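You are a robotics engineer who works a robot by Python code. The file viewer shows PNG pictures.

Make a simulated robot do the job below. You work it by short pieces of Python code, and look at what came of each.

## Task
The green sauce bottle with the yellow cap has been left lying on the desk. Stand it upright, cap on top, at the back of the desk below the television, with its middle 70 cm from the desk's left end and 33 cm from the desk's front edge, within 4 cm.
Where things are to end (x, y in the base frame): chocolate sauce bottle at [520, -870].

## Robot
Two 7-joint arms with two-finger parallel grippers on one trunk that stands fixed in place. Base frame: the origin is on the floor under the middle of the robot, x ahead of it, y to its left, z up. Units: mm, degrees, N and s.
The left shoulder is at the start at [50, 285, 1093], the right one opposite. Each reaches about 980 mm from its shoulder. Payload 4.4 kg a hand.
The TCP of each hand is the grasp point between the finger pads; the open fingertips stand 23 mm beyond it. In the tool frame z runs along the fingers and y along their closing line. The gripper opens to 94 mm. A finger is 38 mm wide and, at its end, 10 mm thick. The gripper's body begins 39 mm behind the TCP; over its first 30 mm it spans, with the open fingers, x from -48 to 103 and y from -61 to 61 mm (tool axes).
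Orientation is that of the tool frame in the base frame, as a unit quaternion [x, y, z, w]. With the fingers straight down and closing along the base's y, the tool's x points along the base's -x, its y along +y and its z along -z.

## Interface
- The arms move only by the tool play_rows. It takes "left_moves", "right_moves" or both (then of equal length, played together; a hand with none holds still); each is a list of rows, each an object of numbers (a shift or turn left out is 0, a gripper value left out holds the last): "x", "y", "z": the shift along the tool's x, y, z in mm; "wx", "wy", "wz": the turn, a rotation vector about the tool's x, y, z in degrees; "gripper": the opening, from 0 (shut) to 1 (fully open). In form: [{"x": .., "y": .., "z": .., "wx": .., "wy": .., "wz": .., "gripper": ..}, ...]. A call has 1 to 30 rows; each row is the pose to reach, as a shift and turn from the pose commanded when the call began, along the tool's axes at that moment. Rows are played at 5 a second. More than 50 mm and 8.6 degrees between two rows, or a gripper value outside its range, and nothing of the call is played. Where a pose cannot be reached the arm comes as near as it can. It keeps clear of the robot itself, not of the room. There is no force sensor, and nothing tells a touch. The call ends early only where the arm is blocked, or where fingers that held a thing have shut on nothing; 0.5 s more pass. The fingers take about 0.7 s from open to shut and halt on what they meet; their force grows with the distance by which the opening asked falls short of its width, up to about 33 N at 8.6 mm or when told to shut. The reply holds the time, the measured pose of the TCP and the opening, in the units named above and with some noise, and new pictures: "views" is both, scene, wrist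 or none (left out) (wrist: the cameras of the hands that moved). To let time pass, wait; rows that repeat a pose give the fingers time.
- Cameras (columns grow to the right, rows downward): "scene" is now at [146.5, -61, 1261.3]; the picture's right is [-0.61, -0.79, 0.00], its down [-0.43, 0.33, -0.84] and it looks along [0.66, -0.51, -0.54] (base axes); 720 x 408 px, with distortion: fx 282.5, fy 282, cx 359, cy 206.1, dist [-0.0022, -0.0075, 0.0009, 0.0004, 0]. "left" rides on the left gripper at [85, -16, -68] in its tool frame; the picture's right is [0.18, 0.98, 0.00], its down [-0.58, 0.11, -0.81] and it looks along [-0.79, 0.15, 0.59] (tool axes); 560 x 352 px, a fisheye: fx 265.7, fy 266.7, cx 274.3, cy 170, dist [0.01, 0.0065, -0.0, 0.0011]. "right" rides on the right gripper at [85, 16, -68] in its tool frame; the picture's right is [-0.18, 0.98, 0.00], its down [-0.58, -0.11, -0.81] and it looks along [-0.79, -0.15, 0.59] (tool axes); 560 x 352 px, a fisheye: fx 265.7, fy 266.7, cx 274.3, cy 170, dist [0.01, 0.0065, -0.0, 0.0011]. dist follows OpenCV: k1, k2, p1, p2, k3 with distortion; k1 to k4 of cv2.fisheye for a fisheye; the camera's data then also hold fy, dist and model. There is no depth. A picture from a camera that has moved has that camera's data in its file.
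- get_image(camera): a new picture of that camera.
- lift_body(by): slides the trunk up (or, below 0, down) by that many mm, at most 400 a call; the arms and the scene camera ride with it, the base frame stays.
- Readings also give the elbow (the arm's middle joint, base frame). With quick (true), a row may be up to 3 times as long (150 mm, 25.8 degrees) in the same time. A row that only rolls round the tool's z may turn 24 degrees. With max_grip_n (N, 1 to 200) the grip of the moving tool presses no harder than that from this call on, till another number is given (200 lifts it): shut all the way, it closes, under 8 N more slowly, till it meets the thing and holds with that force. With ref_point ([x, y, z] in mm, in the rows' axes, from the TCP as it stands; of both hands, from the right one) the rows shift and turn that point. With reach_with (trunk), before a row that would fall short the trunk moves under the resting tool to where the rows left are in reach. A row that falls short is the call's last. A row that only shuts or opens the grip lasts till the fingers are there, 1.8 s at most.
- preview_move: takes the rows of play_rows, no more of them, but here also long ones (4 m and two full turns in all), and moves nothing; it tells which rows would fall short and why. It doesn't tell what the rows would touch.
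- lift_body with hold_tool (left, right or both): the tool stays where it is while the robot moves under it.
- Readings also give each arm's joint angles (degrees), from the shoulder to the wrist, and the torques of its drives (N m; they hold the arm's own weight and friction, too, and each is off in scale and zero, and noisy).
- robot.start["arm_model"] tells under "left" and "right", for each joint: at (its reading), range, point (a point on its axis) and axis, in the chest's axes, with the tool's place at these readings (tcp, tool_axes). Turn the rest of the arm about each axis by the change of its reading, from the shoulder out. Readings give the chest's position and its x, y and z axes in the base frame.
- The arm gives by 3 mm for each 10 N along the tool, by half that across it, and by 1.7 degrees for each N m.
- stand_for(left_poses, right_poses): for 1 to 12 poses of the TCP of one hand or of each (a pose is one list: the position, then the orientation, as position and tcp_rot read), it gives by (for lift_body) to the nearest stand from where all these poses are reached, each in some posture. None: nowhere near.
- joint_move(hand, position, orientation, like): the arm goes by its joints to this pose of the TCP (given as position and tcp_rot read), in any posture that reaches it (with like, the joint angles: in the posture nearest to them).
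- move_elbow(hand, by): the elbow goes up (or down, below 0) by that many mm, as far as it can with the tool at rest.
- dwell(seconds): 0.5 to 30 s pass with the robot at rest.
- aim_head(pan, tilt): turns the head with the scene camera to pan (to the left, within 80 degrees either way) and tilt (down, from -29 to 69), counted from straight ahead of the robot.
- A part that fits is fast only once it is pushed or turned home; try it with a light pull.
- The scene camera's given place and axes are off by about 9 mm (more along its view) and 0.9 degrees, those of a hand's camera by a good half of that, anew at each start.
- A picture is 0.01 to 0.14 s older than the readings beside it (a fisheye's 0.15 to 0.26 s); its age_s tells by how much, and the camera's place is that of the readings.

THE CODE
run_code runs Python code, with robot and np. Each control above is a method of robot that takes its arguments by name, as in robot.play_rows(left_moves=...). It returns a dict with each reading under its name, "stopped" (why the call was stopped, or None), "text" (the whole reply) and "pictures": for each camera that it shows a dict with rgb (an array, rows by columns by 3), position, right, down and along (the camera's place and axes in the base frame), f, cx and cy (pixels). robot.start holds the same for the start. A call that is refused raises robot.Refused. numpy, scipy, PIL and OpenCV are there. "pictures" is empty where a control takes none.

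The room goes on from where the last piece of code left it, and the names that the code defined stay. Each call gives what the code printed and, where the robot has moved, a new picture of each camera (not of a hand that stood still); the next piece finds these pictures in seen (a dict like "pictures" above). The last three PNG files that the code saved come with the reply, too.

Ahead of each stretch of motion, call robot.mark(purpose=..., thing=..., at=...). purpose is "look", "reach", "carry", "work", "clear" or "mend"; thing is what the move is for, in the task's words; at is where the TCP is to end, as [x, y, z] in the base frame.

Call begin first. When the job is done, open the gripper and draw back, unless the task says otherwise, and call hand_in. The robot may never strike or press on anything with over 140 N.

Request:
begin()

```text
The code runs in /workdir/runs/start0.
clock: 0.0
left_position: [646.2, -11.4, 1007.5]
left_tcp_rot: [0.0, 1.0, 0.0, 0.0]
left_finger_gap: 94.1
left_joint angles: [76.5, 5.0, -58.3, 76.4, 67.8, -115.2, 62.6]
left_joint torques: [23.22, -1.58, 9.51, 2.49, 0.09, 0.01, -0.05]
left_elbow: [461.3, 305.0, 1005.4]
right_position: [390.7, -441.7, 1065.4]
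right_tcp_rot: [0.0, 1.0, -0.001, 0.0]
right_finger_gap: 93.9
right_joint angles: [53.2, 78.9, -26.9, 127.7, 101.6, -115.2, 47.6]
right_joint torques: [11.79, 11.38, 8.34, -1.97, 0.17, -0.19, -0.03]
right_elbow: [133.6, -694.4, 1055.5]
trunk travel left (down, up): [-173.0, 391.0]
chest position: [-0.4, -0.0, 1092.6]
chest axes: [[1.0, 0.0, 0.0], [0.0, 1.0, 0.0], [0.0, 0.0, 1.0]]
head pan, tilt: [-37.6, 32.9]
at 0 s; pictures: scene, right, left
```

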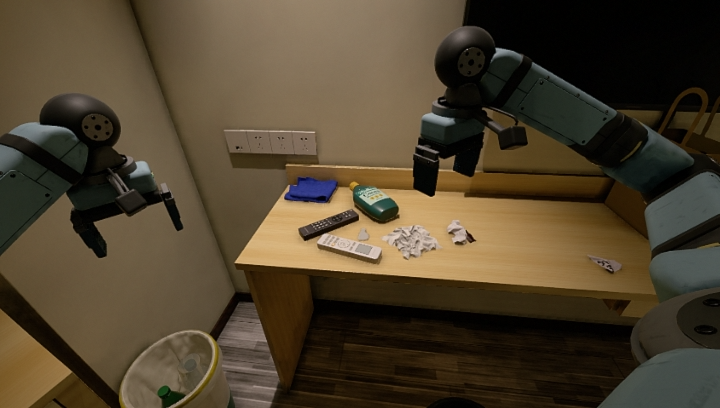

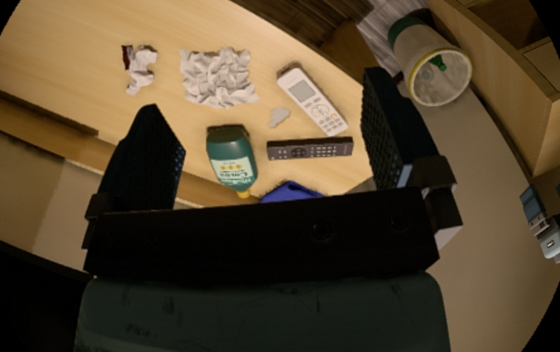

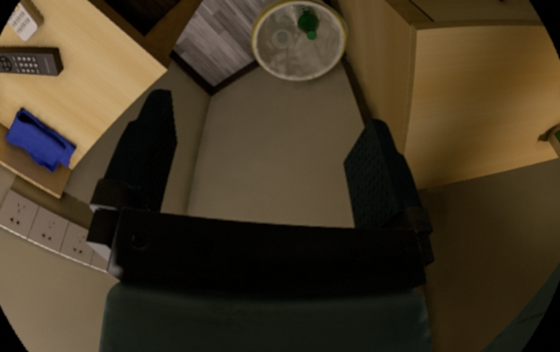

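```python
import cv2, json
from PIL import Image
S=robot.start
print(S.keys())
for k,v in S.items():
    if k not in('pictures','text'): print(k,v)
P0=S['pictures']
for c,p in P0.items():
    print(c,{k:v for k,v in p.items() if k!='rgb'})
def up(p,name,box=None,s=3):
    im=p['rgb'] if isinstance(p,dict) else p
    if box: im=im[box[1]:box[3],box[0]:box[2]]
    Image.fromarray(cv2.resize(np.array(im),None,fx=s,fy=s,interpolation=cv2.INTER_CUBIC)).save(name)
up(P0['scene'],'a.png',(220,140,500,300),5)
up(P0['right'],'b.png',(100,30,380,220),5)
up(P0['scene'],'c.png',None,2)
```

```text
dict_keys(['stopped', 'text', 'clock', 'left_position', 'left_tcp_rot', 'left_finger_gap', 'left_joint angles', 'left_joint torques', 'left_elbow', 'right_position', 'right_tcp_rot', 'right_finger_gap', 'right_joint angles', 'right_joint torques', 'right_elbow', 'trunk travel left (down, up)', 'chest position', 'chest axes', 'head pan, tilt', 'pictures', 'arm_model'])
stopped None
clock 0.0
left_position [646.2, -11.4, 1007.5]
left_tcp_rot [0.0, 1.0, 0.0, 0.0]
left_finger_gap 94.1
left_joint angles [76.5, 5.0, -58.3, 76.4, 67.8, -115.2, 62.6]
left_joint torques [23.22, -1.58, 9.51, 2.49, 0.09, 0.01, -0.05]
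left_elbow [461.3, 305.0, 1005.4]
right_position [390.7, -441.7, 1065.4]
right_tcp_rot [0.0, 1.0, -0.001, 0.0]
right_finger_gap 93.9
right_joint angles [53.2, 78.9, -26.9, 127.7, 101.6, -115.2, 47.6]
right_joint torques [11.79, 11.38, 8.34, -1.97, 0.17, -0.19, -0.03]
right_elbow [133.6, -694.4, 1055.5]
trunk travel left (down, up) [-173.0, 391.0]
chest position [-0.4, -0.0, 1092.6]
chest axes [[1.0, 0.0, 0.0], [0.0, 1.0, 0.0], [0.0, 0.0, 1.0]]
head pan, tilt [-37.6, 32.9]
arm_model {'left': {'at': [76.51, 4.97, -58.29, 76.37, 67.78, -115.17, 62.55], 'range': [[-66.0, 170.0], [-23.0, 147.0], [-147.0, 147.0], [2.0, 144.0], [-164.0, 164.0], [-115.0, 115.0], [-172.0, 172.0]], 'point': [[50.0, 209.4, 0.0], [50.0, 285.0, 0.0], [172.1, 295.9, -29.3], [460.8, 304.4, -87.7], [532.1, 207.3, -40.2], [645.5, -11.2, 75.5], [645.5, -11.2, 20.5]], 'axis': [[0.0, -1.0, 0.0], [0.2333, 0.0, 0.9724], [-0.9687, -0.0866, 0.2324], [-0.1542, -0.5236, -0.8379], [-0.4171, 0.8032, -0.4252], [-0.8875, -0.4608, 0.0001], [0.0001, 0.0, 1.0]], 'slides': [False, False, False, False, False, False, False], 'tcp': [645.5, -11.2, -86.5], 'tool_axes': [[-1.0, 0.0001, 0.0001], [0.0001, 1.0, 0.0], [-0.0001, 0.0, -1.0]]}, 'right': {'at': [53.2, 78.86, -26.93, 127.66, 101.59, -115.17, 47.63], 'range': [[-66.0, 170.0], [-23.0, 147.0], [-147.0, 147.0], [2.0, 144.0], [-164.0, 164.0], [-115.0, 115.0], [-172.0, 172.0]], 'point': [[50.0, -209.4, 0.0], [50.0, -285.0, 0.0], [69.5, -408.6, -14.6], [132.8, -695.3, -39.7], [224.2, -624.2, 18.4], [390.1, -442.3, 134.0], [390.1, -442.3, 79.0]], 'axis': [[0.0, -1.0, 0.0], [-0.5991, 0.0, -0.8007], [0.1548, -0.9811, -0.1158], [-0.4291, -0.1723, 0.8867], [0.61, 0.6687, 0.4251], [0.7388, -0.6739, 0.0], [-0.0001, -0.0001, -1.0]], 'slides': [False, False, False, False, False, False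, False], 'tcp': [390.1, -442.3, -28.0], 'tool_axes': [[-1.0, -0.0001, 0.0001], [-0.0001, 1.0, -0.0001], [-0.0001, -0.0001, -1.0]]}}
scene {'position': array([ 146.5,  -61. , 1261.3]), 'right': array([-0.6104, -0.7921,  0.    ]), 'down': array([-0.4308,  0.332 , -0.8392]), 'along': array([ 0.6647, -0.5122, -0.5439]), 'f': 282.5, 'cx': 359.0, 'cy': 206.1, 'fy': 282.0, 'dist': array([-0.0022, -0.0075,  0.0009,  0.0004,  0.    ]), 'model': 'radial', 'age_s': 0.048}
right {'position': array([ 305.5, -426.5, 1134.1]), 'right': array([1.842e-01, 9.829e-01, 9.000e-04]), 'down': array([ 0.5793, -0.1093,  0.8078]), 'along': array([ 0.794 , -0.1484, -0.5896]), 'f': 265.7, 'cx': 274.3, 'cy': 170.0, 'fy': 266.7, 'dist': array([ 0.01  ,  0.0065, -0.    ,  0.0011]), 'model': 'fisheye', 'age_s': 0.229}
left {'position': array([ 558.1,  -26.5, 1075.4]), 'right': array([-0.1834,  0.983 ,  0.0012]), 'down': array([0.5808, 0.1073, 0.807 ]), 'along': array([ 0.7932,  0.1486, -0.5906]), 'f': 265.7, 'cx': 274.3, 'cy': 170.0, 'fy': 266.7, 'dist': array([ 0.01  ,  0.0065, -0.    ,  0.0011]), 'model': 'fisheye', 'age_s': 0.259}
at 0 s; pictures: a.png, b.png, c.png
```

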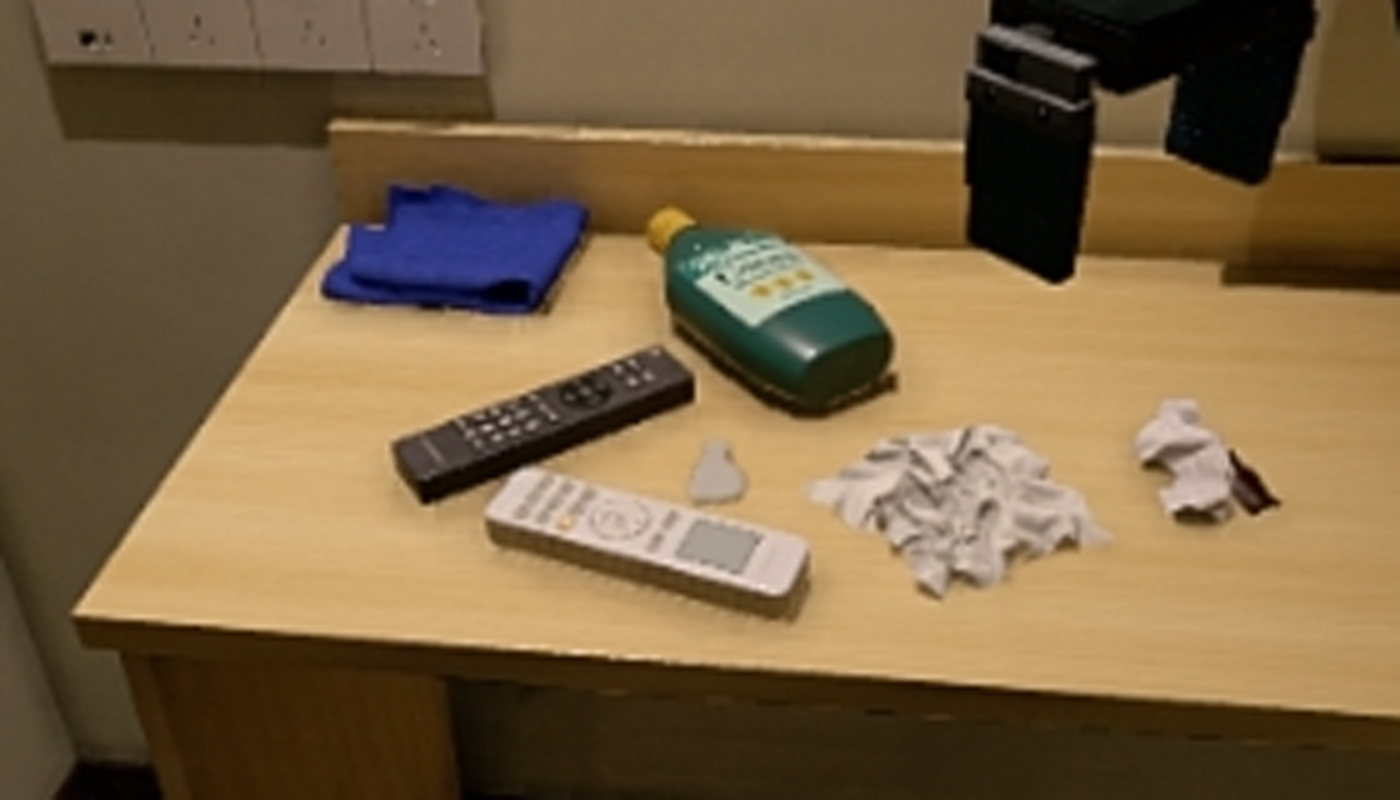

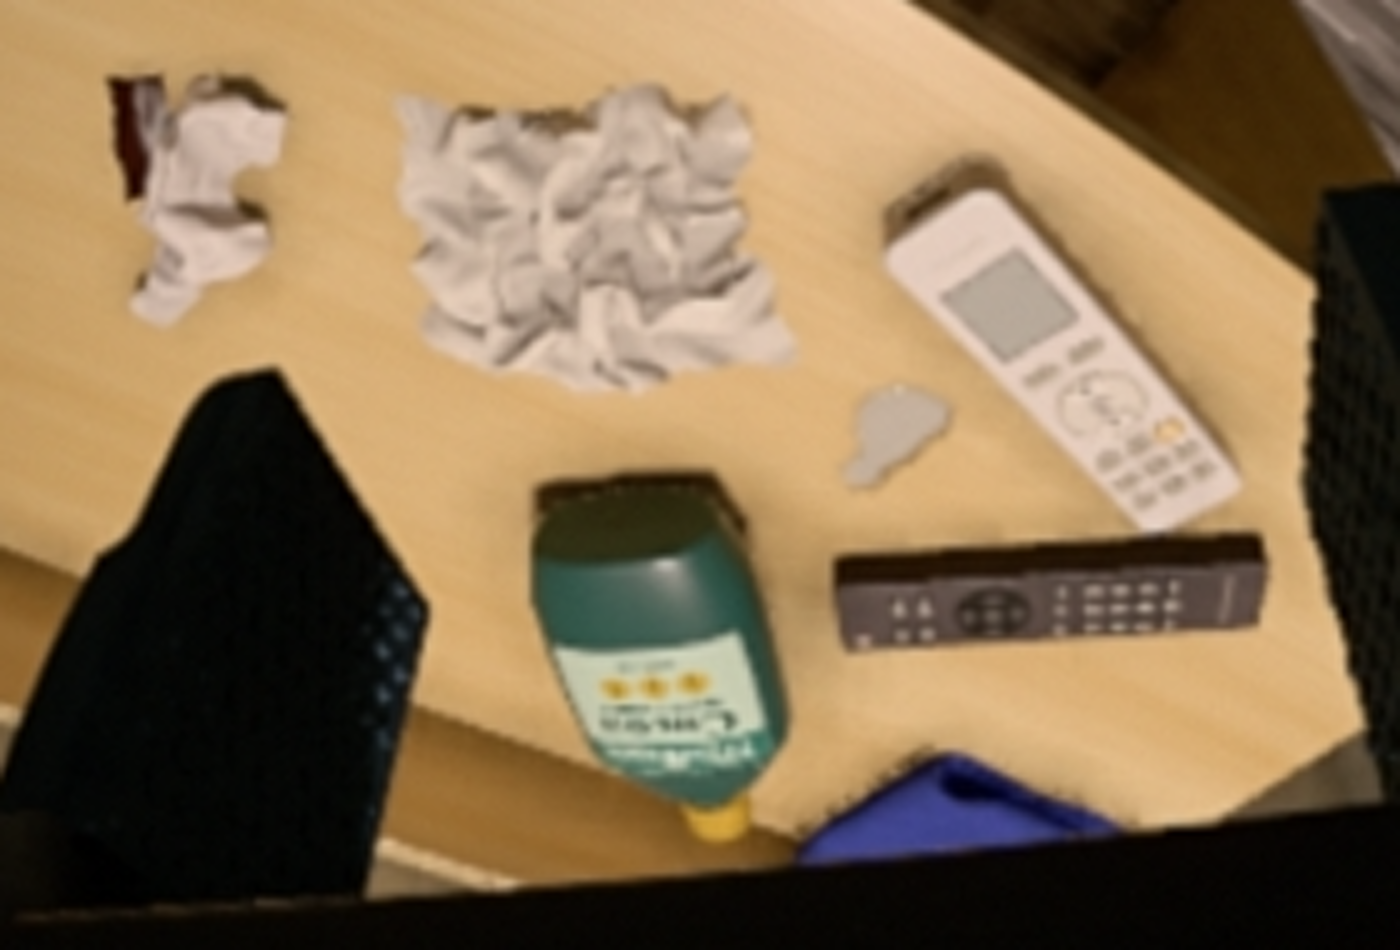

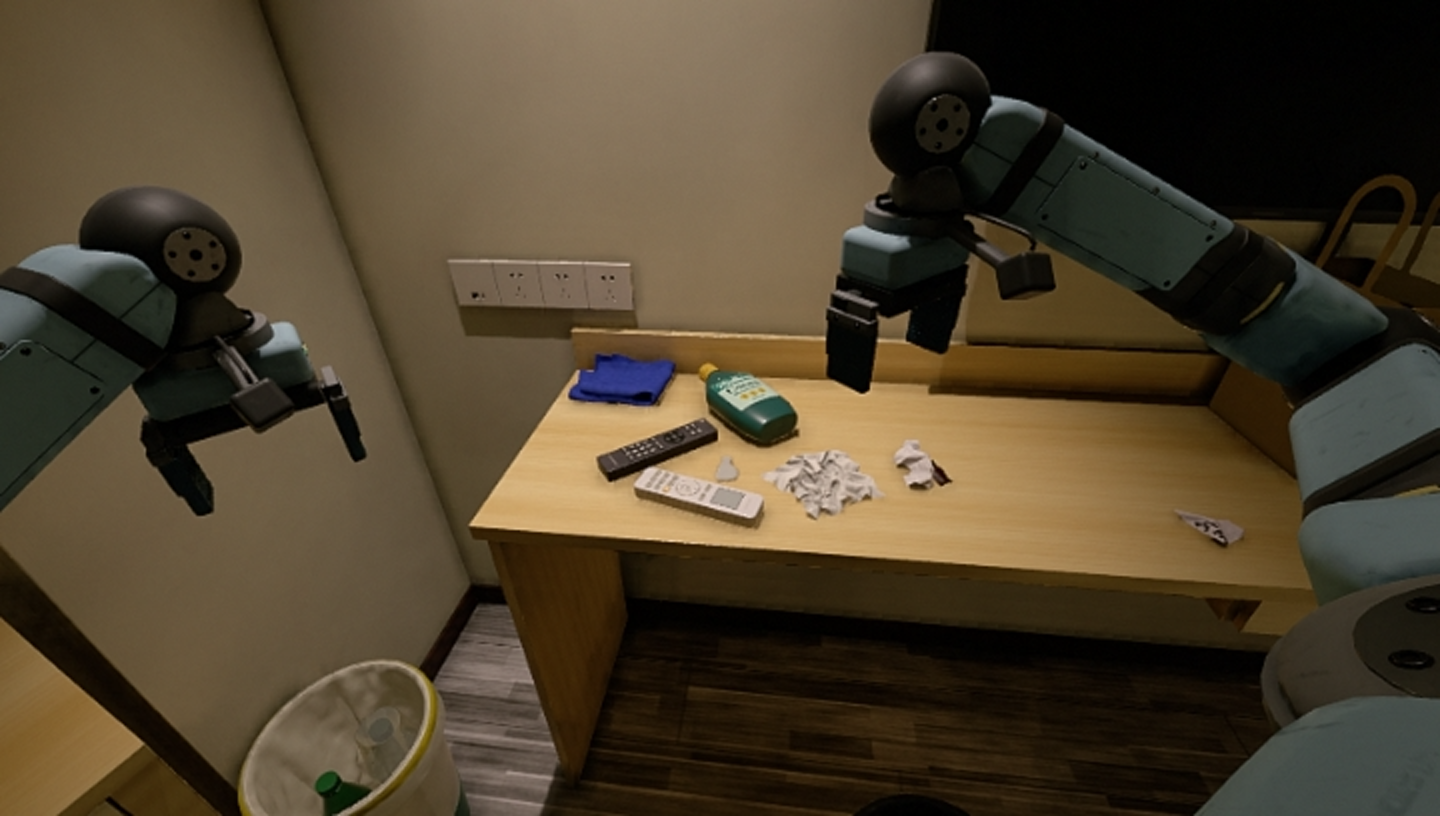

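```python
from scipy.spatial.transform import Rotation as R
np.set_printoptions(precision=1,suppress=True)
def K(p): return np.array([[p['f'],0,p['cx']],[0,p['fy'],p['cy']],[0,0,1.]])
def axes(p): return np.array([p['right'],p['down'],p['along']]).T
def ray(p,u,v):
    pt=np.array([[[u,v]]],float)
    if p['model']=='fisheye': n=cv2.fisheye.undistortPoints(pt,K(p),np.array(p['dist']))[0,0]
    else: n=cv2.undistortPoints(pt,K(p),np.array(p['dist']))[0,0]
    d=axes(p)@np.array([n[0],n[1],1]); return np.array(p['position']),d/np.linalg.norm(d)
def proj(p,X):
    X=np.atleast_2d(np.array(X,float)); c=(X-p['position'])@axes(p)
    if p['model']=='fisheye':
        r=np.hypot(c[:,0],c[:,1]); th=np.arctan2(r,c[:,2]); k=p['dist']
        td=th*(1+k[0]*th**2+k[1]*th**4+k[2]*th**6+k[3]*th**8)
        return np.c_[p['cx']+p['f']*td*c[:,0]/r,p['cy']+p['fy']*td*c[:,1]/r]
    return cv2.projectPoints(c.reshape(-1,1,3),np.zeros(3),np.zeros(3),K(p),np.array(p['dist']))[0][:,0]
def tri(*rs):
    A=0;b=0
    for o,d in rs:
        M=np.eye(3)-np.outer(d,d);A=A+M;b=b+M@o
    X=np.linalg.solve(A,b)
    return X,[round(float(np.linalg.norm(np.cross(X-o,d))),1) for o,d in rs]
def onz(r,z):
    o,d=r;return o+d*(z-o[2])/d[2]
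def z2p(X,Y,off,s): return off[0]+(X+.5)/s-.5, off[1]+(Y+.5)/s-.5
sa=lambda X,Y: ray(P0['scene'],*z2p(X,Y,(220,140),5))
rb=lambda X,Y: ray(P0['right'],*z2p(X,Y,(100,30),5))
for n,a,b in [('orange',(567,522),(1167,430)),('greytip',(717,440),(853,483)),('dpad',(585,392),(992,610)),('cap',(668,228),(718,822)),('dot',(785,283),(654,686)),('lab1',(750,327),(738,632)),('lab2',(848,287),(553,645)),('paper',(808,490),(797,357)),('paper2',(1112,540),(397,97)),('pwr',(657,352),(863,640))]:
    print(n,*tri(sa(*a),rb(*b)))
print('corner',*tri(sa(76,612),ray(P0['left'],167,70)))
up(P0['left'],'a.png',(0,0,240,220),5)
```

```text
orange [ 675.8 -375.5  738.7] [1.2, 1.2]
greytip [ 710.5 -511.4  711.9] [0.5, 0.5]
dpad [ 783.  -459.3  732.3] [1.3, 1.3]
cap [ 929.5 -634.2  736.5] [5.9, 5.9]
dot [ 771.9 -618.7  762.2] [1.7, 1.7]
lab1 [ 753.9 -573.2  752.2] [0.9, 0.9]
lab2 [ 757.3 -666.8  745.2] [1.1, 1.1]
paper [ 630.5 -518.1  719. ] [0.3, 0.3]
paper2 [ 486.3 -628.9  717.3] [4.1, 4.1]
pwr [ 790.6 -522.5  734.4] [1.8, 1.8]
corner [ 784.8 -141.5  734.2] [9.3, 9.3]
at 0 s; pictures: a.png
```

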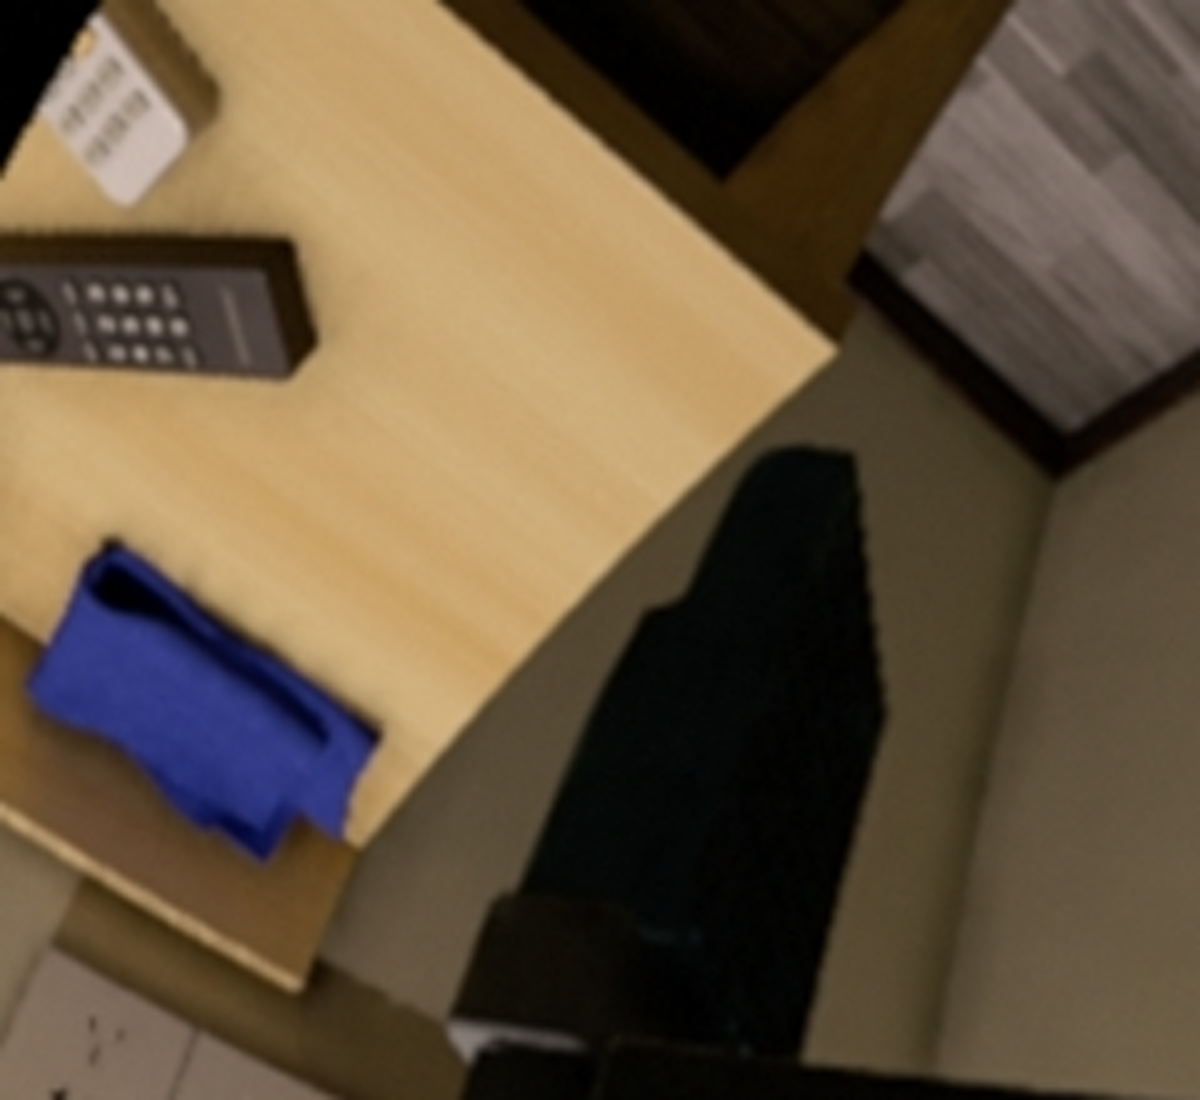

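```python
def avg(cam,n=8):
    ps=[robot.get_image(camera=cam)['pictures'][cam] for i in range(n)]
    p=dict(ps[0]); p['rgb']=np.mean([q['rgb'] for q in ps],0).round().astype(np.uint8)
    for k in('position','right','down','along'): p[k]=np.mean([q[k] for q in ps],0)
    print(cam,p['position'],np.std([q['position'] for q in ps],0),np.round(p['along'],4).tolist())
    return p
A0={c:avg(c) for c in('scene','right','left')}
up(A0['scene'],'a.png',(335,170,415,235),14)
up(A0['right'],'b.png',(190,110,280,210),11)
up(A0['right'],'c.png',None,3)
for z in (710,720,730,740,750):
    c=onz(sa(76,612),z); f=onz(ray(P0['scene'],640,294.5),z); b=onz(sa(343,227),z)
    u=(f-c)/np.linalg.norm(f-c); v=np.array([-u[1],u[0],0])
    print(z,c,f,b,np.degrees(np.arctan2(u[1],u[0])),np.degrees(np.arctan2(*(b-c)[1::-1])),np.linalg.norm(b-c),c+700*u+330*v, onz(ray(P0['left'],167,70),z))
```

```text
scene [ 146.5  -61.  1261.3] [0. 0. 0.] [0.6647, -0.5122, -0.5439]
right [ 305.5 -426.5 1134.1] [0. 0. 0.] [0.794, -0.1484, -0.5896]
left [ 558.1  -26.5 1075.4] [0. 0. 0.] [0.7932, 0.1486, -0.5906]
710 [ 804.7 -136.9  710. ] [  88.9 -881.   710. ] [1120.7 -448.9  710. ] -133.88947259861618 -44.632981541235935 444.07707450671427 [ 557.3 -870.1  710. ] [ 807.8 -159.3  710. ]
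720 [ 792.8 -135.5  720. ] [  89.9 -866.1  720. ] [1103.1 -441.8  720. ] -133.88947259861618 -44.632981541235935 436.0219851813613 [ 545.3 -868.8  720. ] [ 801.  -155.6  720. ]
730 [ 780.8 -134.1  730. ] [  91.  -851.3  730. ] [1085.4 -434.8  730. ] -133.88947259861618 -44.63298154123594 427.96689585600814 [ 533.4 -867.4  730. ] [ 794.2 -152.   730. ]
740 [ 768.9 -132.8  740. ] [  92.  -836.4  740. ] [1067.7 -427.8  740. ] -133.88947259861618 -44.63298154123594 419.911806530655 [ 521.4 -866.   740. ] [ 787.3 -148.4  740. ]
750 [ 757.  -131.4  750. ] [  93.1 -821.5  750. ] [1050.1 -420.7  750. ] -133.88947259861618 -44.63298154123596 411.8567172053019 [ 509.5 -864.6  750. ] [ 780.5 -144.7  750. ]
at 0 s; pictures: a.png, b.png, c.png
```

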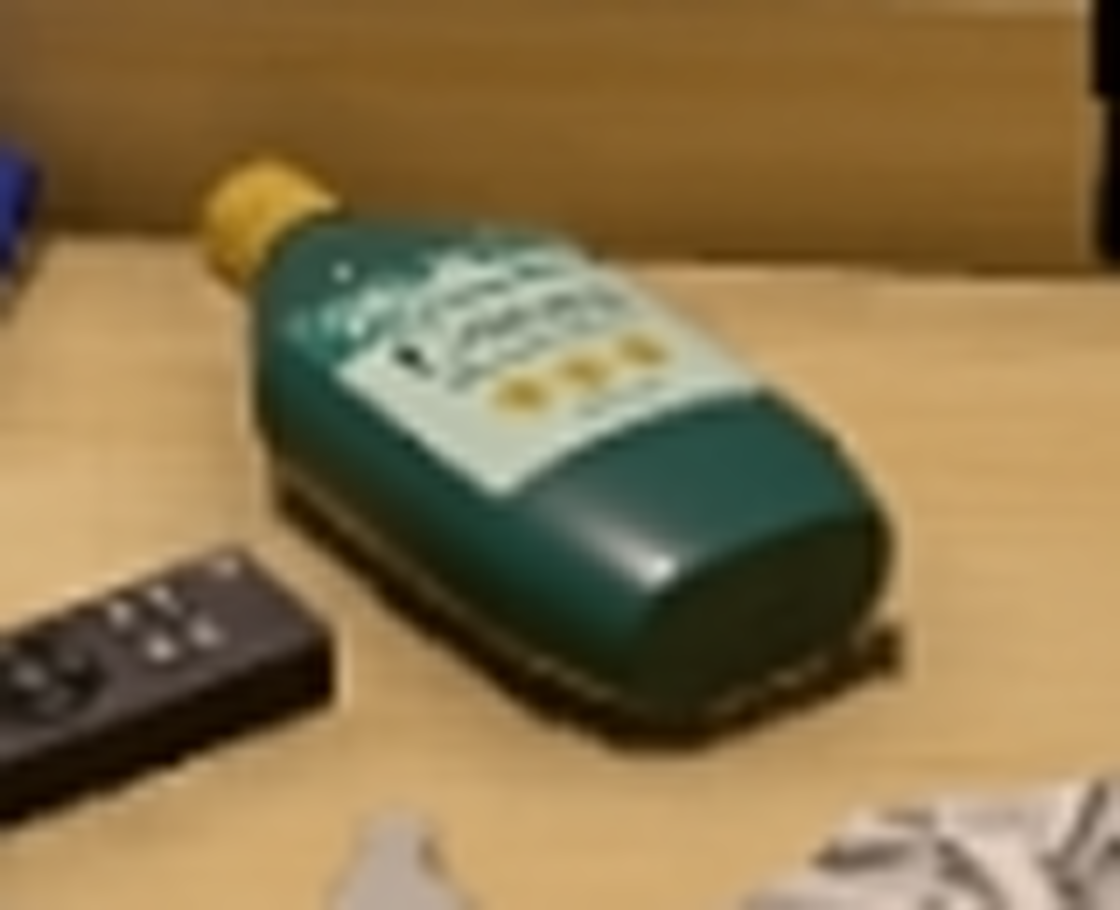

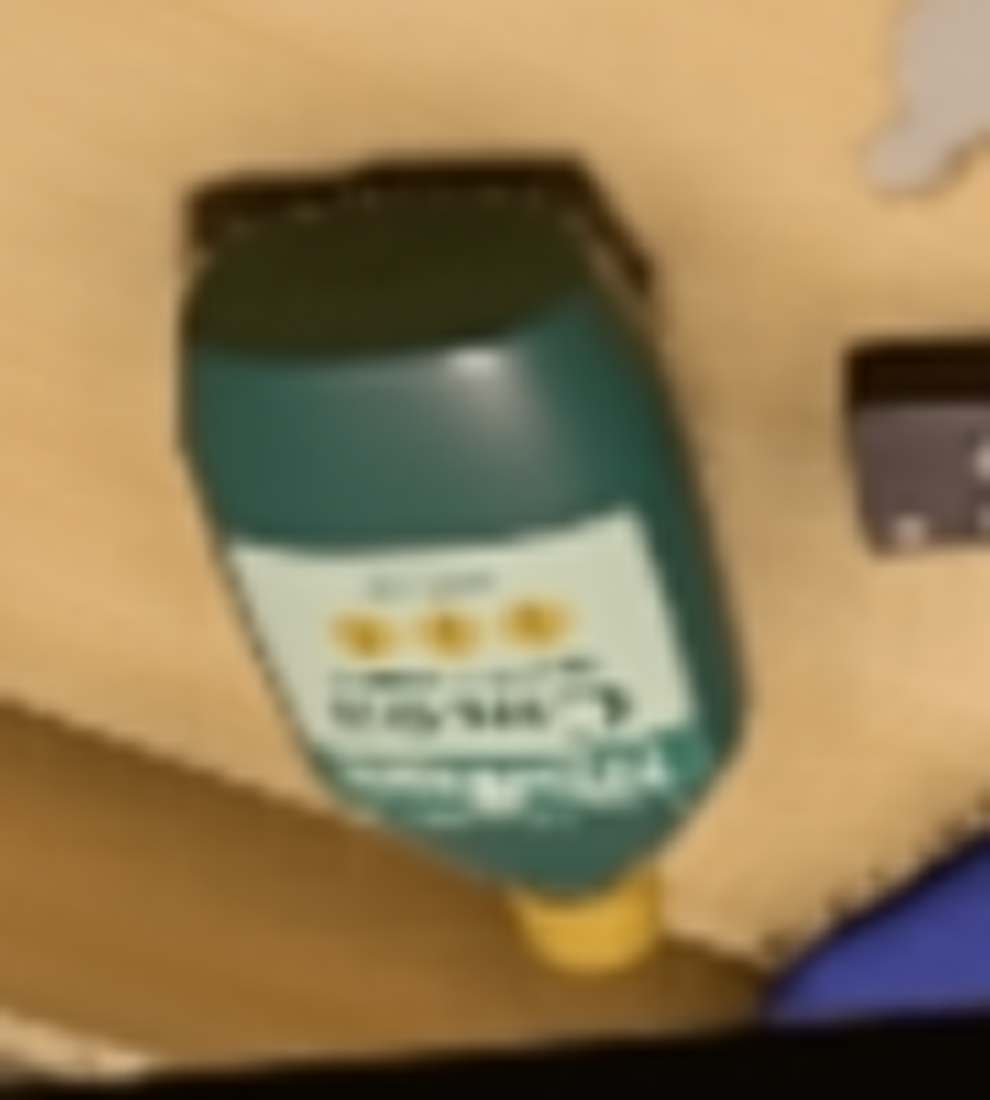

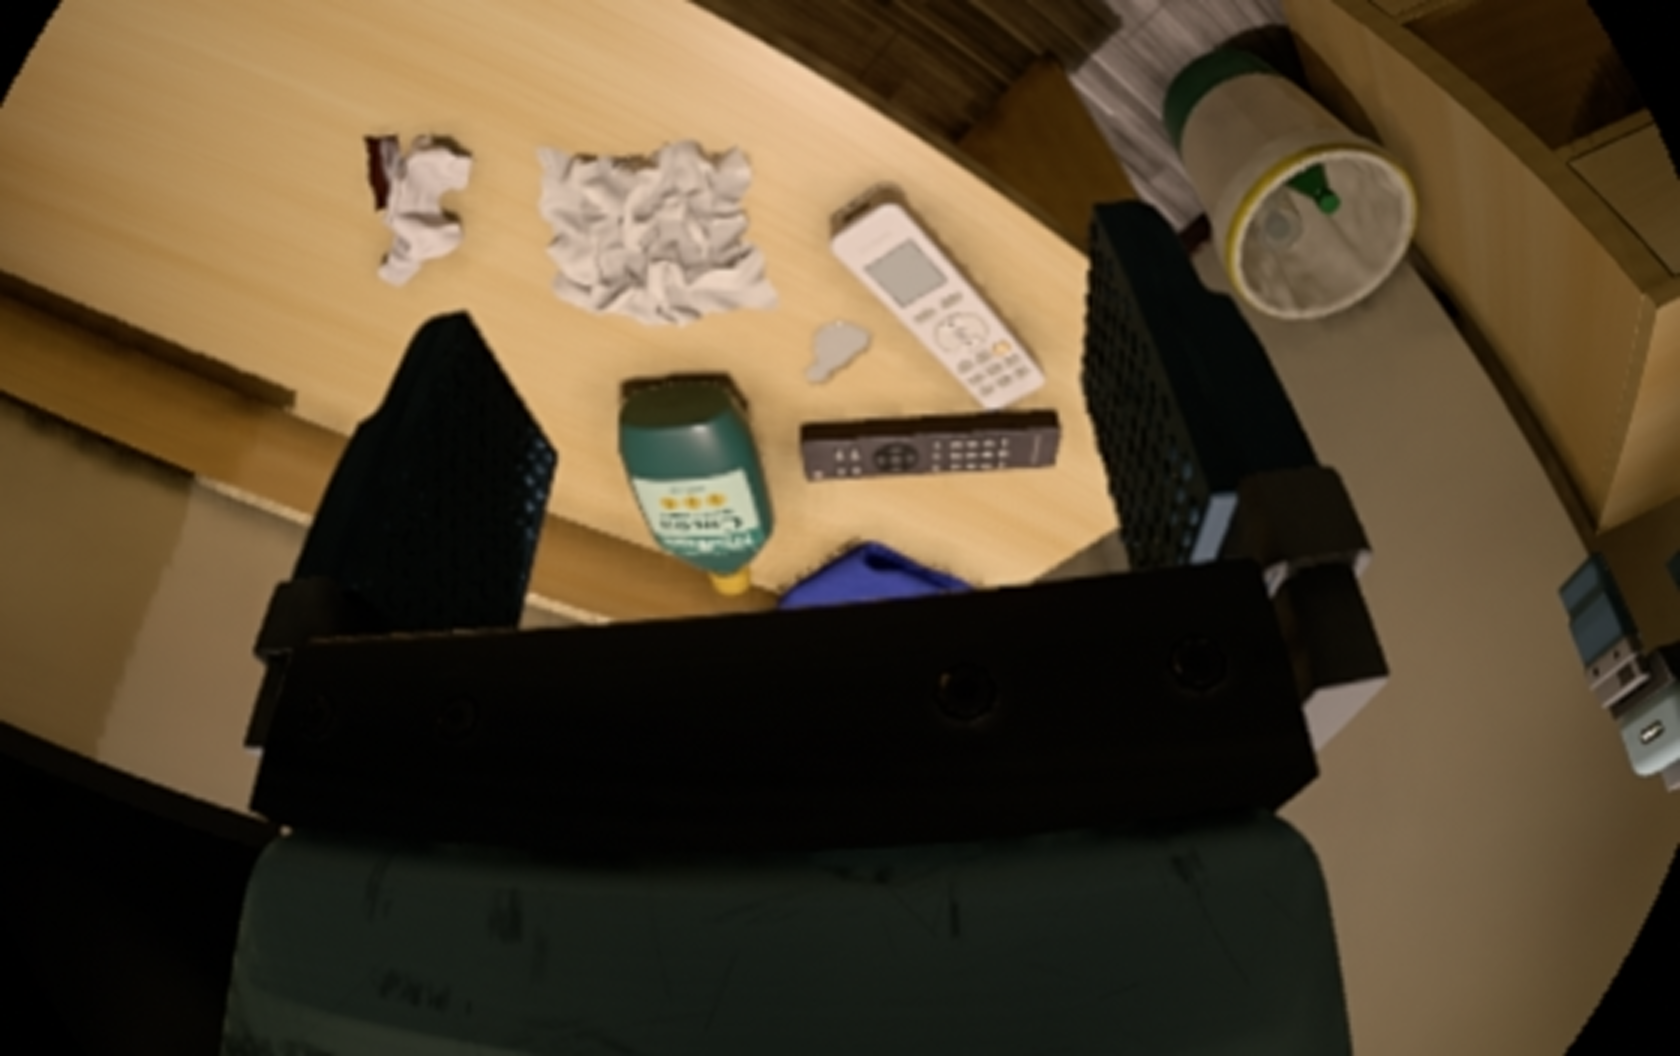

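```python
def grid(p,name,box,s,step=10,gain=1.0):
    im=np.array(p['rgb'] if isinstance(p,dict) else p)[box[1]:box[3],box[0]:box[2]]
    if gain!=1: im=(255*(im/255.)**(1/gain)).astype(np.uint8)
    im=cv2.resize(im,None,fx=s,fy=s,interpolation=cv2.INTER_CUBIC)
    Image.fromarray(im).save(name)
grid(A0['scene'],'a.png',(100,110,340,408),4,gain=1.4)
grid(A0['left'],'b.png',(0,0,560,352),3,gain=1.5)
grid(A0['scene'],'c.png',(400,20,720,320),4,gain=1.8)
```

```text
at 0 s; pictures: a.png, b.png, c.png
```

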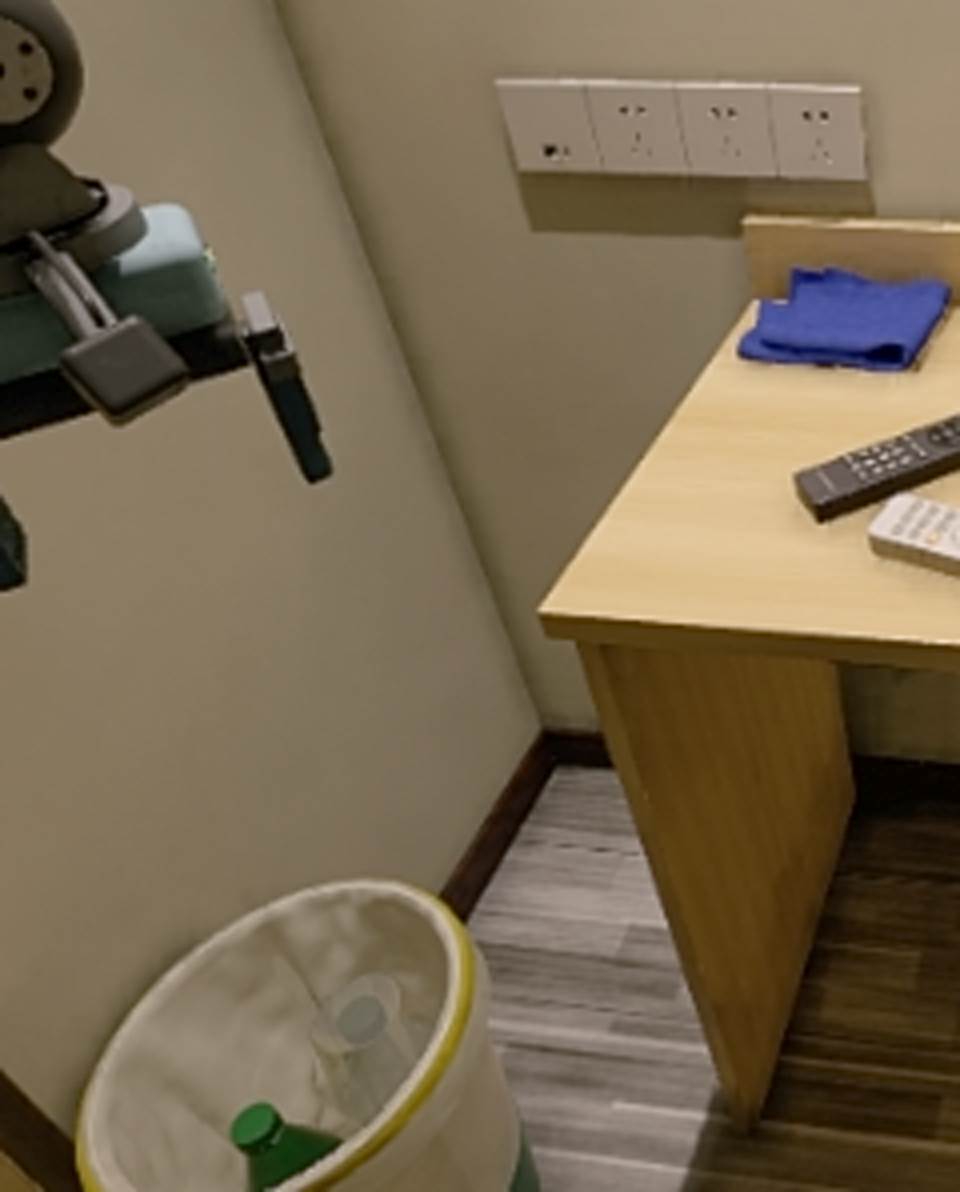

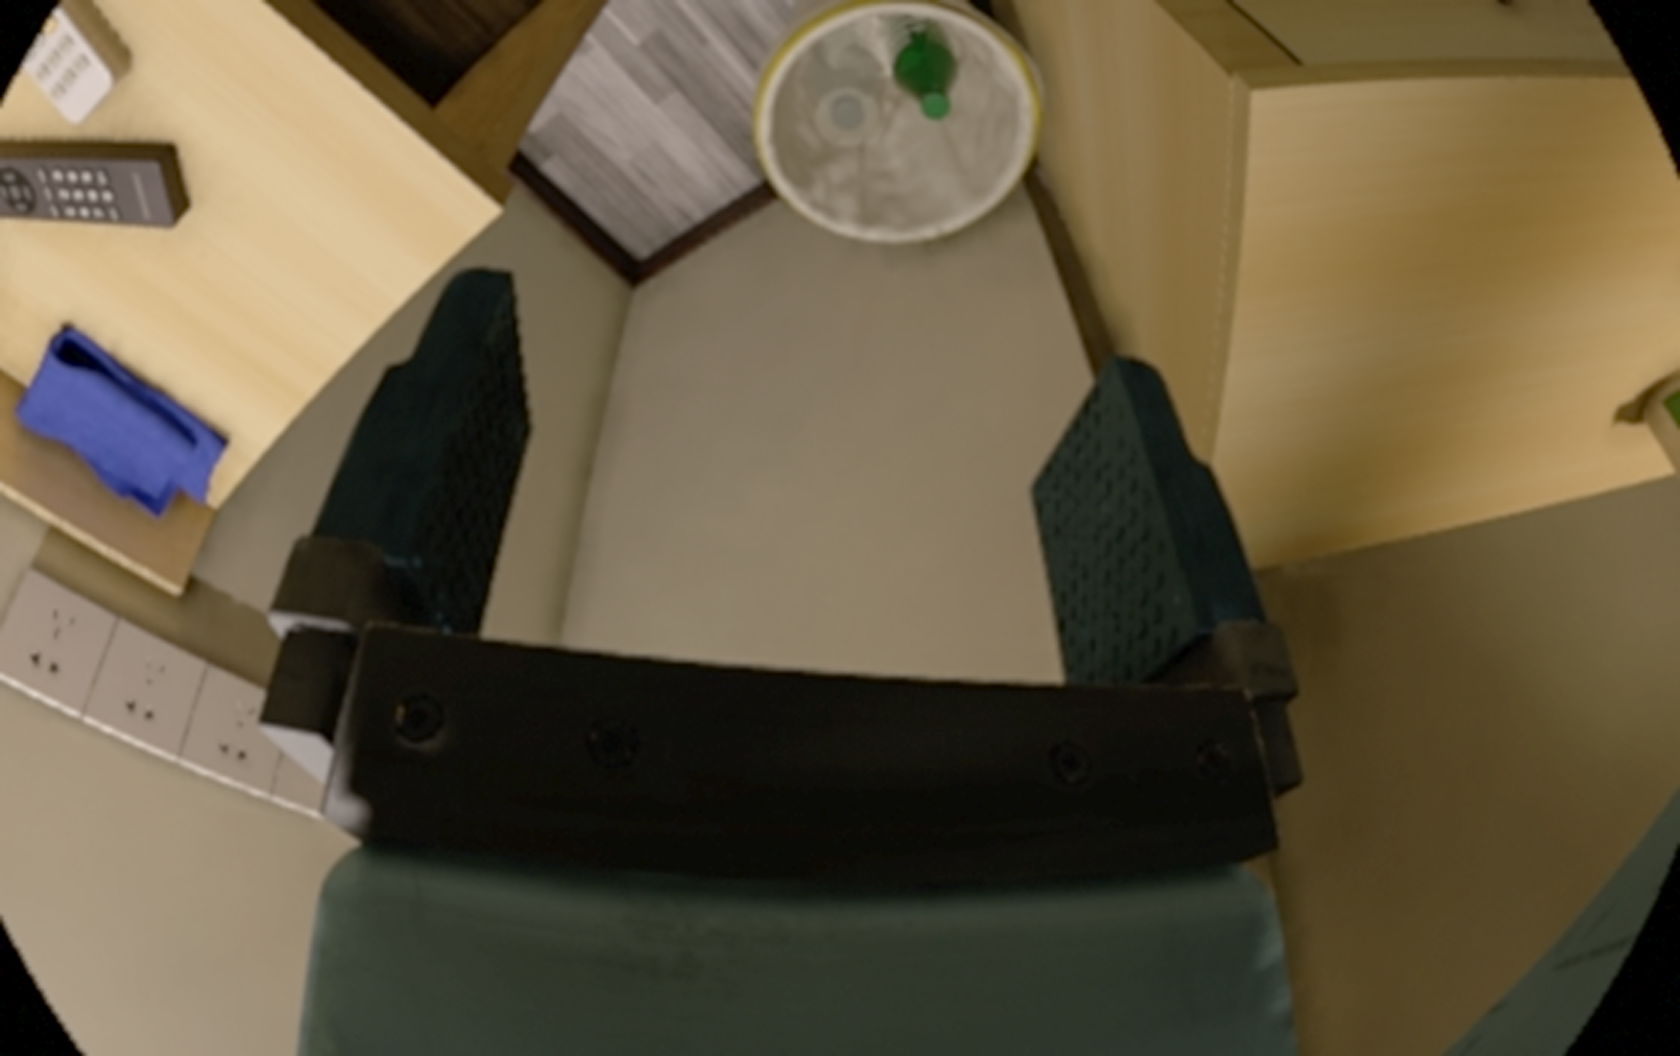

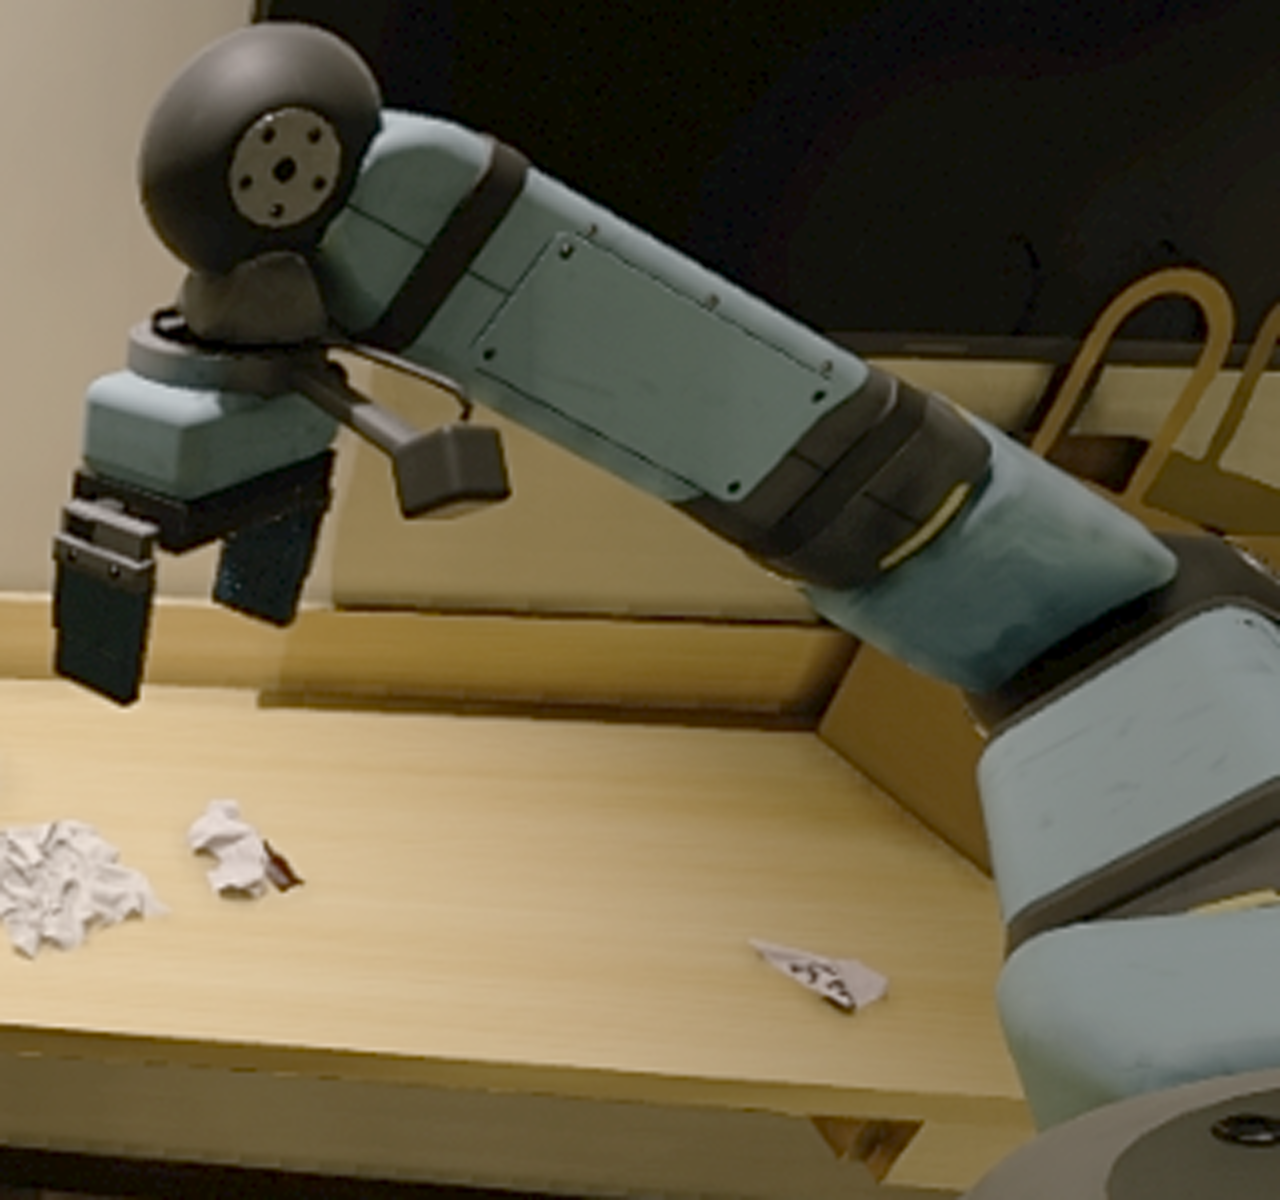

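```python
from scipy.optimize import least_squares
sA=lambda X,Y:('s',z2p(X,Y,(220,140),5)); rB=lambda X,Y:('r',z2p(X,Y,(100,30),5)); lA=lambda X,Y:('l',z2p(X,Y,(0,0),5))
s4=lambda X,Y:('s',z2p(X,Y,(100,110),4)); l3=lambda X,Y:('l',z2p(X,Y,(0,0),3)); r3=lambda X,Y:('r',z2p(X,Y,(0,0),3)); sC=lambda X,Y:('s',z2p(X,Y,(400,20),4))
s14=lambda X,Y:('s',z2p(X,Y,(335,170),14)); r11=lambda X,Y:('r',z2p(X,Y,(190,110),11))
obs={'orange':[sA(567,522),rB(1167,430),lA(87,42)],
'greytip':[sA(717,440),rB(853,485)],
'dpad':[sA(585,392),rB(992,610),lA(22,320)],
'dot1':[s14(520,395),r11(535,622)],'dot2':[s14(585,372),r11(450,632)],'dot3':[s14(645,354),r11(365,636)],
'lab1':[s14(500,493),r11(634,511)],'lab3':[s14(335,372),r11(696,722)],
'pwr':[s14(230,567),r11(908,530)],
'corner':[sA(76,612),lA(836,350)],
'backc':[sA(343,227),lA(358,848)],
'board':[sA(331,124),lA(298,990)],
'rem1':[sA(420,472),rB(1263,562),lA(268,270)],'rem2':[sA(393,442),rB(1260,622),lA(290,377)],
'gcap':[s4(255,1123),l3(935,106),r3(1329,204)],
'cup':[s4(362,1018),l3(846,112),r3(1279,226)],
'floor':[s4(556,766),l3(640,260)],
'leg':[s4(750,1135),r3(1052,55)],
'sock':[s4(865,180),l3(31,568)],'sock2':[s4(777,177),l3(119,618)],'sock3':[s4(690,174),l3(208,665)],'sock4':[s4(816,116),l3(45,663)],'sock5':[s4(632,110),l3(233,752)],
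'shadow':[sC(258,706),r3(296,392)],
'wrap':[sC(303,883),r3(364,137)],
'paper':[sA(808,490),rB(797,357)]}
cams={'s':A0['scene'],'r':A0['right'],'l':A0['left']}
def corr(p,d):
    q=dict(p);M=axes(p);q['position']=p['position']+M@d[:3]
    M=M@R.from_rotvec(np.radians(d[3:6])).as_matrix();q['right'],q['down'],q['along']=M.T;return q
names=list(obs)
X0=np.array([tri(*[ray(cams[c],*uv) for c,uv in obs[n]])[0] for n in names])
def res(x):
    cs={c:corr(cams[c],x[6*i:6*i+6]) for i,c in enumerate('srl')}
    zd=x[18];X=dict(zip(names,x[19:].reshape(-1,3)));r=[]
    for n in names:
        for c,uv in obs[n]: r+=list((proj(cs[c],X[n])[0]-uv)/0.5)
    r+=list(x[:6]/[5,5,8,.55,.55,.55])+list(x[6:12]/[3,3,4.5,.33,.33,.33])+list(x[12:18]/[3,3,4.5,.33,.33,.33])
    r+=[X['floor'][2]/3,X['leg'][2]/5]+[(X[n][2]-zd)/1 for n in('corner','backc','shadow','greytip')]
    return np.array(r)
sol=least_squares(res,np.r_[np.zeros(18),730,X0.ravel()],loss='soft_l1')
x=sol.x;print(np.round(x[:18].reshape(3,6),2).tolist(),x[18],sol.cost, np.sqrt(np.linalg.inv(sol.jac.T@sol.jac)[18,18]))
C0={c:corr(cams[c],x[6*i:6*i+6]) for i,c in enumerate('srl')};D={c:x[6*i:6*i+6] for i,c in enumerate('srl')}
for n,X in zip(names,x[19:].reshape(-1,3)): print(n,X,[proj(C0[c],X)[0]-uv for c,uv in obs[n]])
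zd=x[18]
c=onz(ray(C0['s'],*sA(76,612)[1]),zd); f=onz(ray(C0['s'],*sC(1000,1097)[1]),zd)
u=(f-c)/np.linalg.norm(f-c); v=np.array([-u[1],u[0],0]);print(c,np.degrees(np.arctan2(u[1],u[0])),c+700*u+330*v)
```

```text
[[4.33, -0.58, -1.8, 0.61, 0.47, 0.99], [0.88, 2.71, 0.66, 0.13, -0.05, 0.03], [0.44, -2.16, 0.99, -0.03, 0.24, 0.14]] 740.7667311083268 15.801700533555564 4.779590746209242
orange [ 659.8 -377.7  760.4] [array([-0. , -0.1]), array([-0. ,  0.1]), array([ 0. , -0.1])]
greytip [ 686.6 -505.7  740.8] [array([-0.1, -0.1]), array([-0. , -0.1])]
dpad [ 753.1 -456.7  763.2] [array([ 0.6, -0.2]), array([0.1, 0.7]), array([ 0.3, -0.4])]
dot1 [ 740.1 -586.4  792.3] [array([0. , 0.1]), array([0. , 0.1])]
dot2 [ 735.9 -602.5  795.2] [array([-0. , -0.1]), array([-0. , -0.1])]
dot3 [ 734.4 -619.9  794.7] [array([-0.1, -0.2]), array([-0. , -0.1])]
lab1 [ 716.2 -560.   787.5] [array([0. , 0.1]), array([0., 0.])]
lab3 [ 783.2 -565.1  788.4] [array([-0.1, -0.3]), array([-0. , -0.2])]
pwr [ 760.4 -516.   763.7] [array([-0., -0.]), array([-0., -0.])]
corner [ 783.8 -145.4  740.6] [array([-0.4,  0.1]), array([-0.3,  0. ])]
backc [1092.6 -456.8  740.9] [array([ 0.1, -0.4]), array([ 0.2, -0.2])]
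board [1101.3 -463.3  822.8] [array([-0., -0.]), array([ 0., -0.])]
rem1 [ 746.6 -335.8  756.7] [array([0.5, 1.8]), array([ 0.2, -0.1]), array([-0.1,  0.5])]
rem2 [ 783.6 -337.2  761.6] [array([-0.1,  0.3]), array([-0.1,  0.4]), array([-0. , -0.1])]
gcap [895.5 161.5 277.6] [array([-0.1, -0. ]), array([-0., -0.]), array([-0. , -0.1])]
cup [906.1  67.4 312.4] [array([ 0.1, -0. ]), array([ 0.2, -0.1]), array([-0.1,  0.2])]
floor [1366.3 -177.4    0.1] [array([-0.1,  0.2]), array([-0.2,  0.1])]
leg [ 778.3 -174.7   -0.5] [array([-0.4, -0.4]), array([-0.1, -1.5])]
sock [1010.5 -547.   868.1] [array([0. , 0.2]), array([-0. ,  0.1])]
sock2 [1069.5 -488.   868.1] [array([0.1, 0.2]), array([-0. ,  0.1])]
sock3 [1133.5 -430.2  867. ] [array([0., 0.]), array([-0.,  0.])]
sock4 [1042.6 -521.2  927.2] [array([-0. , -0.1]), array([ 0. , -0.1])]
sock5 [1163.6 -398.8  927.3] [array([0.1, 0.2]), array([0. , 0.2])]
shadow [ 601.8 -909.6  740.8] [array([-0.2,  0. ]), array([-0.2, -0. ])]
wrap [ 432.2 -718.3  740.7] [array([0.7, 0.1]), array([0.3, 0.2])]
paper [ 611.7 -512.2  745.5] [array([-0.3, -0.3]), array([-0.1, -0.2])]
[ 783.5 -146.4  740.8] -135.20480121836445 [ 519.2 -873.8  740.8]
at 0 s; pictures: none, as the robot has not moved
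```

```python
def ortho(p,z,xr,yr,s=3,step=20,name=None):
    # picture up = +x, left = +y
    xs=np.arange(xr[1],xr[0],-1/s);ys=np.arange(yr[1],yr[0],-1/s)
    Xg,Yg=np.meshgrid(xs,ys,indexing='ij')
    uv=proj(p,np.c_[Xg.ravel(),Yg.ravel(),np.full(Xg.size,z)]).astype(np.float32)
    im=cv2.remap(np.array(p['rgb']),uv[:,0].reshape(Xg.shape),uv[:,1].reshape(Xg.shape),cv2.INTER_CUBIC)
    ov=im.copy()
    for xx in range(int(np.ceil(xr[0]/step))*step,xr[1],step):
        r=int((xr[1]-xx)*s);cv2.line(ov,(0,r),(im.shape[1],r),(255,255,255),1)
    for yy in range(int(np.ceil(yr[0]/step))*step,yr[1],step):
        cc=int((yr[1]-yy)*s);cv2.line(ov,(cc,0),(cc,im.shape[0]),(255,255,255),1)
    im=cv2.addWeighted(im,.75,ov,.25,0)
    for xx in range(int(np.ceil(xr[0]/step))*step,xr[1],step): cv2.putText(im,str(xx),(0,int((xr[1]-xx)*s)),0,.45,(255,0,0),1)
    for yy in range(int(np.ceil(yr[0]/step))*step,yr[1],step): cv2.putText(im,str(yy),(int((yr[1]-yy)*s)-20,12),0,.45,(255,0,0),1)
    if name: Image.fromarray(im).save(name)
    return im
Image.fromarray(np.hstack([ortho(C0[c],768,(620,940),(-700,-500),3.5) for c in 'sr'])).save('a.png')
ortho(C0['s'],741,(0,1150),(-1250,-100),1,100,'b.png');
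```

```text
at 0 s; pictures: a.png, b.png
```

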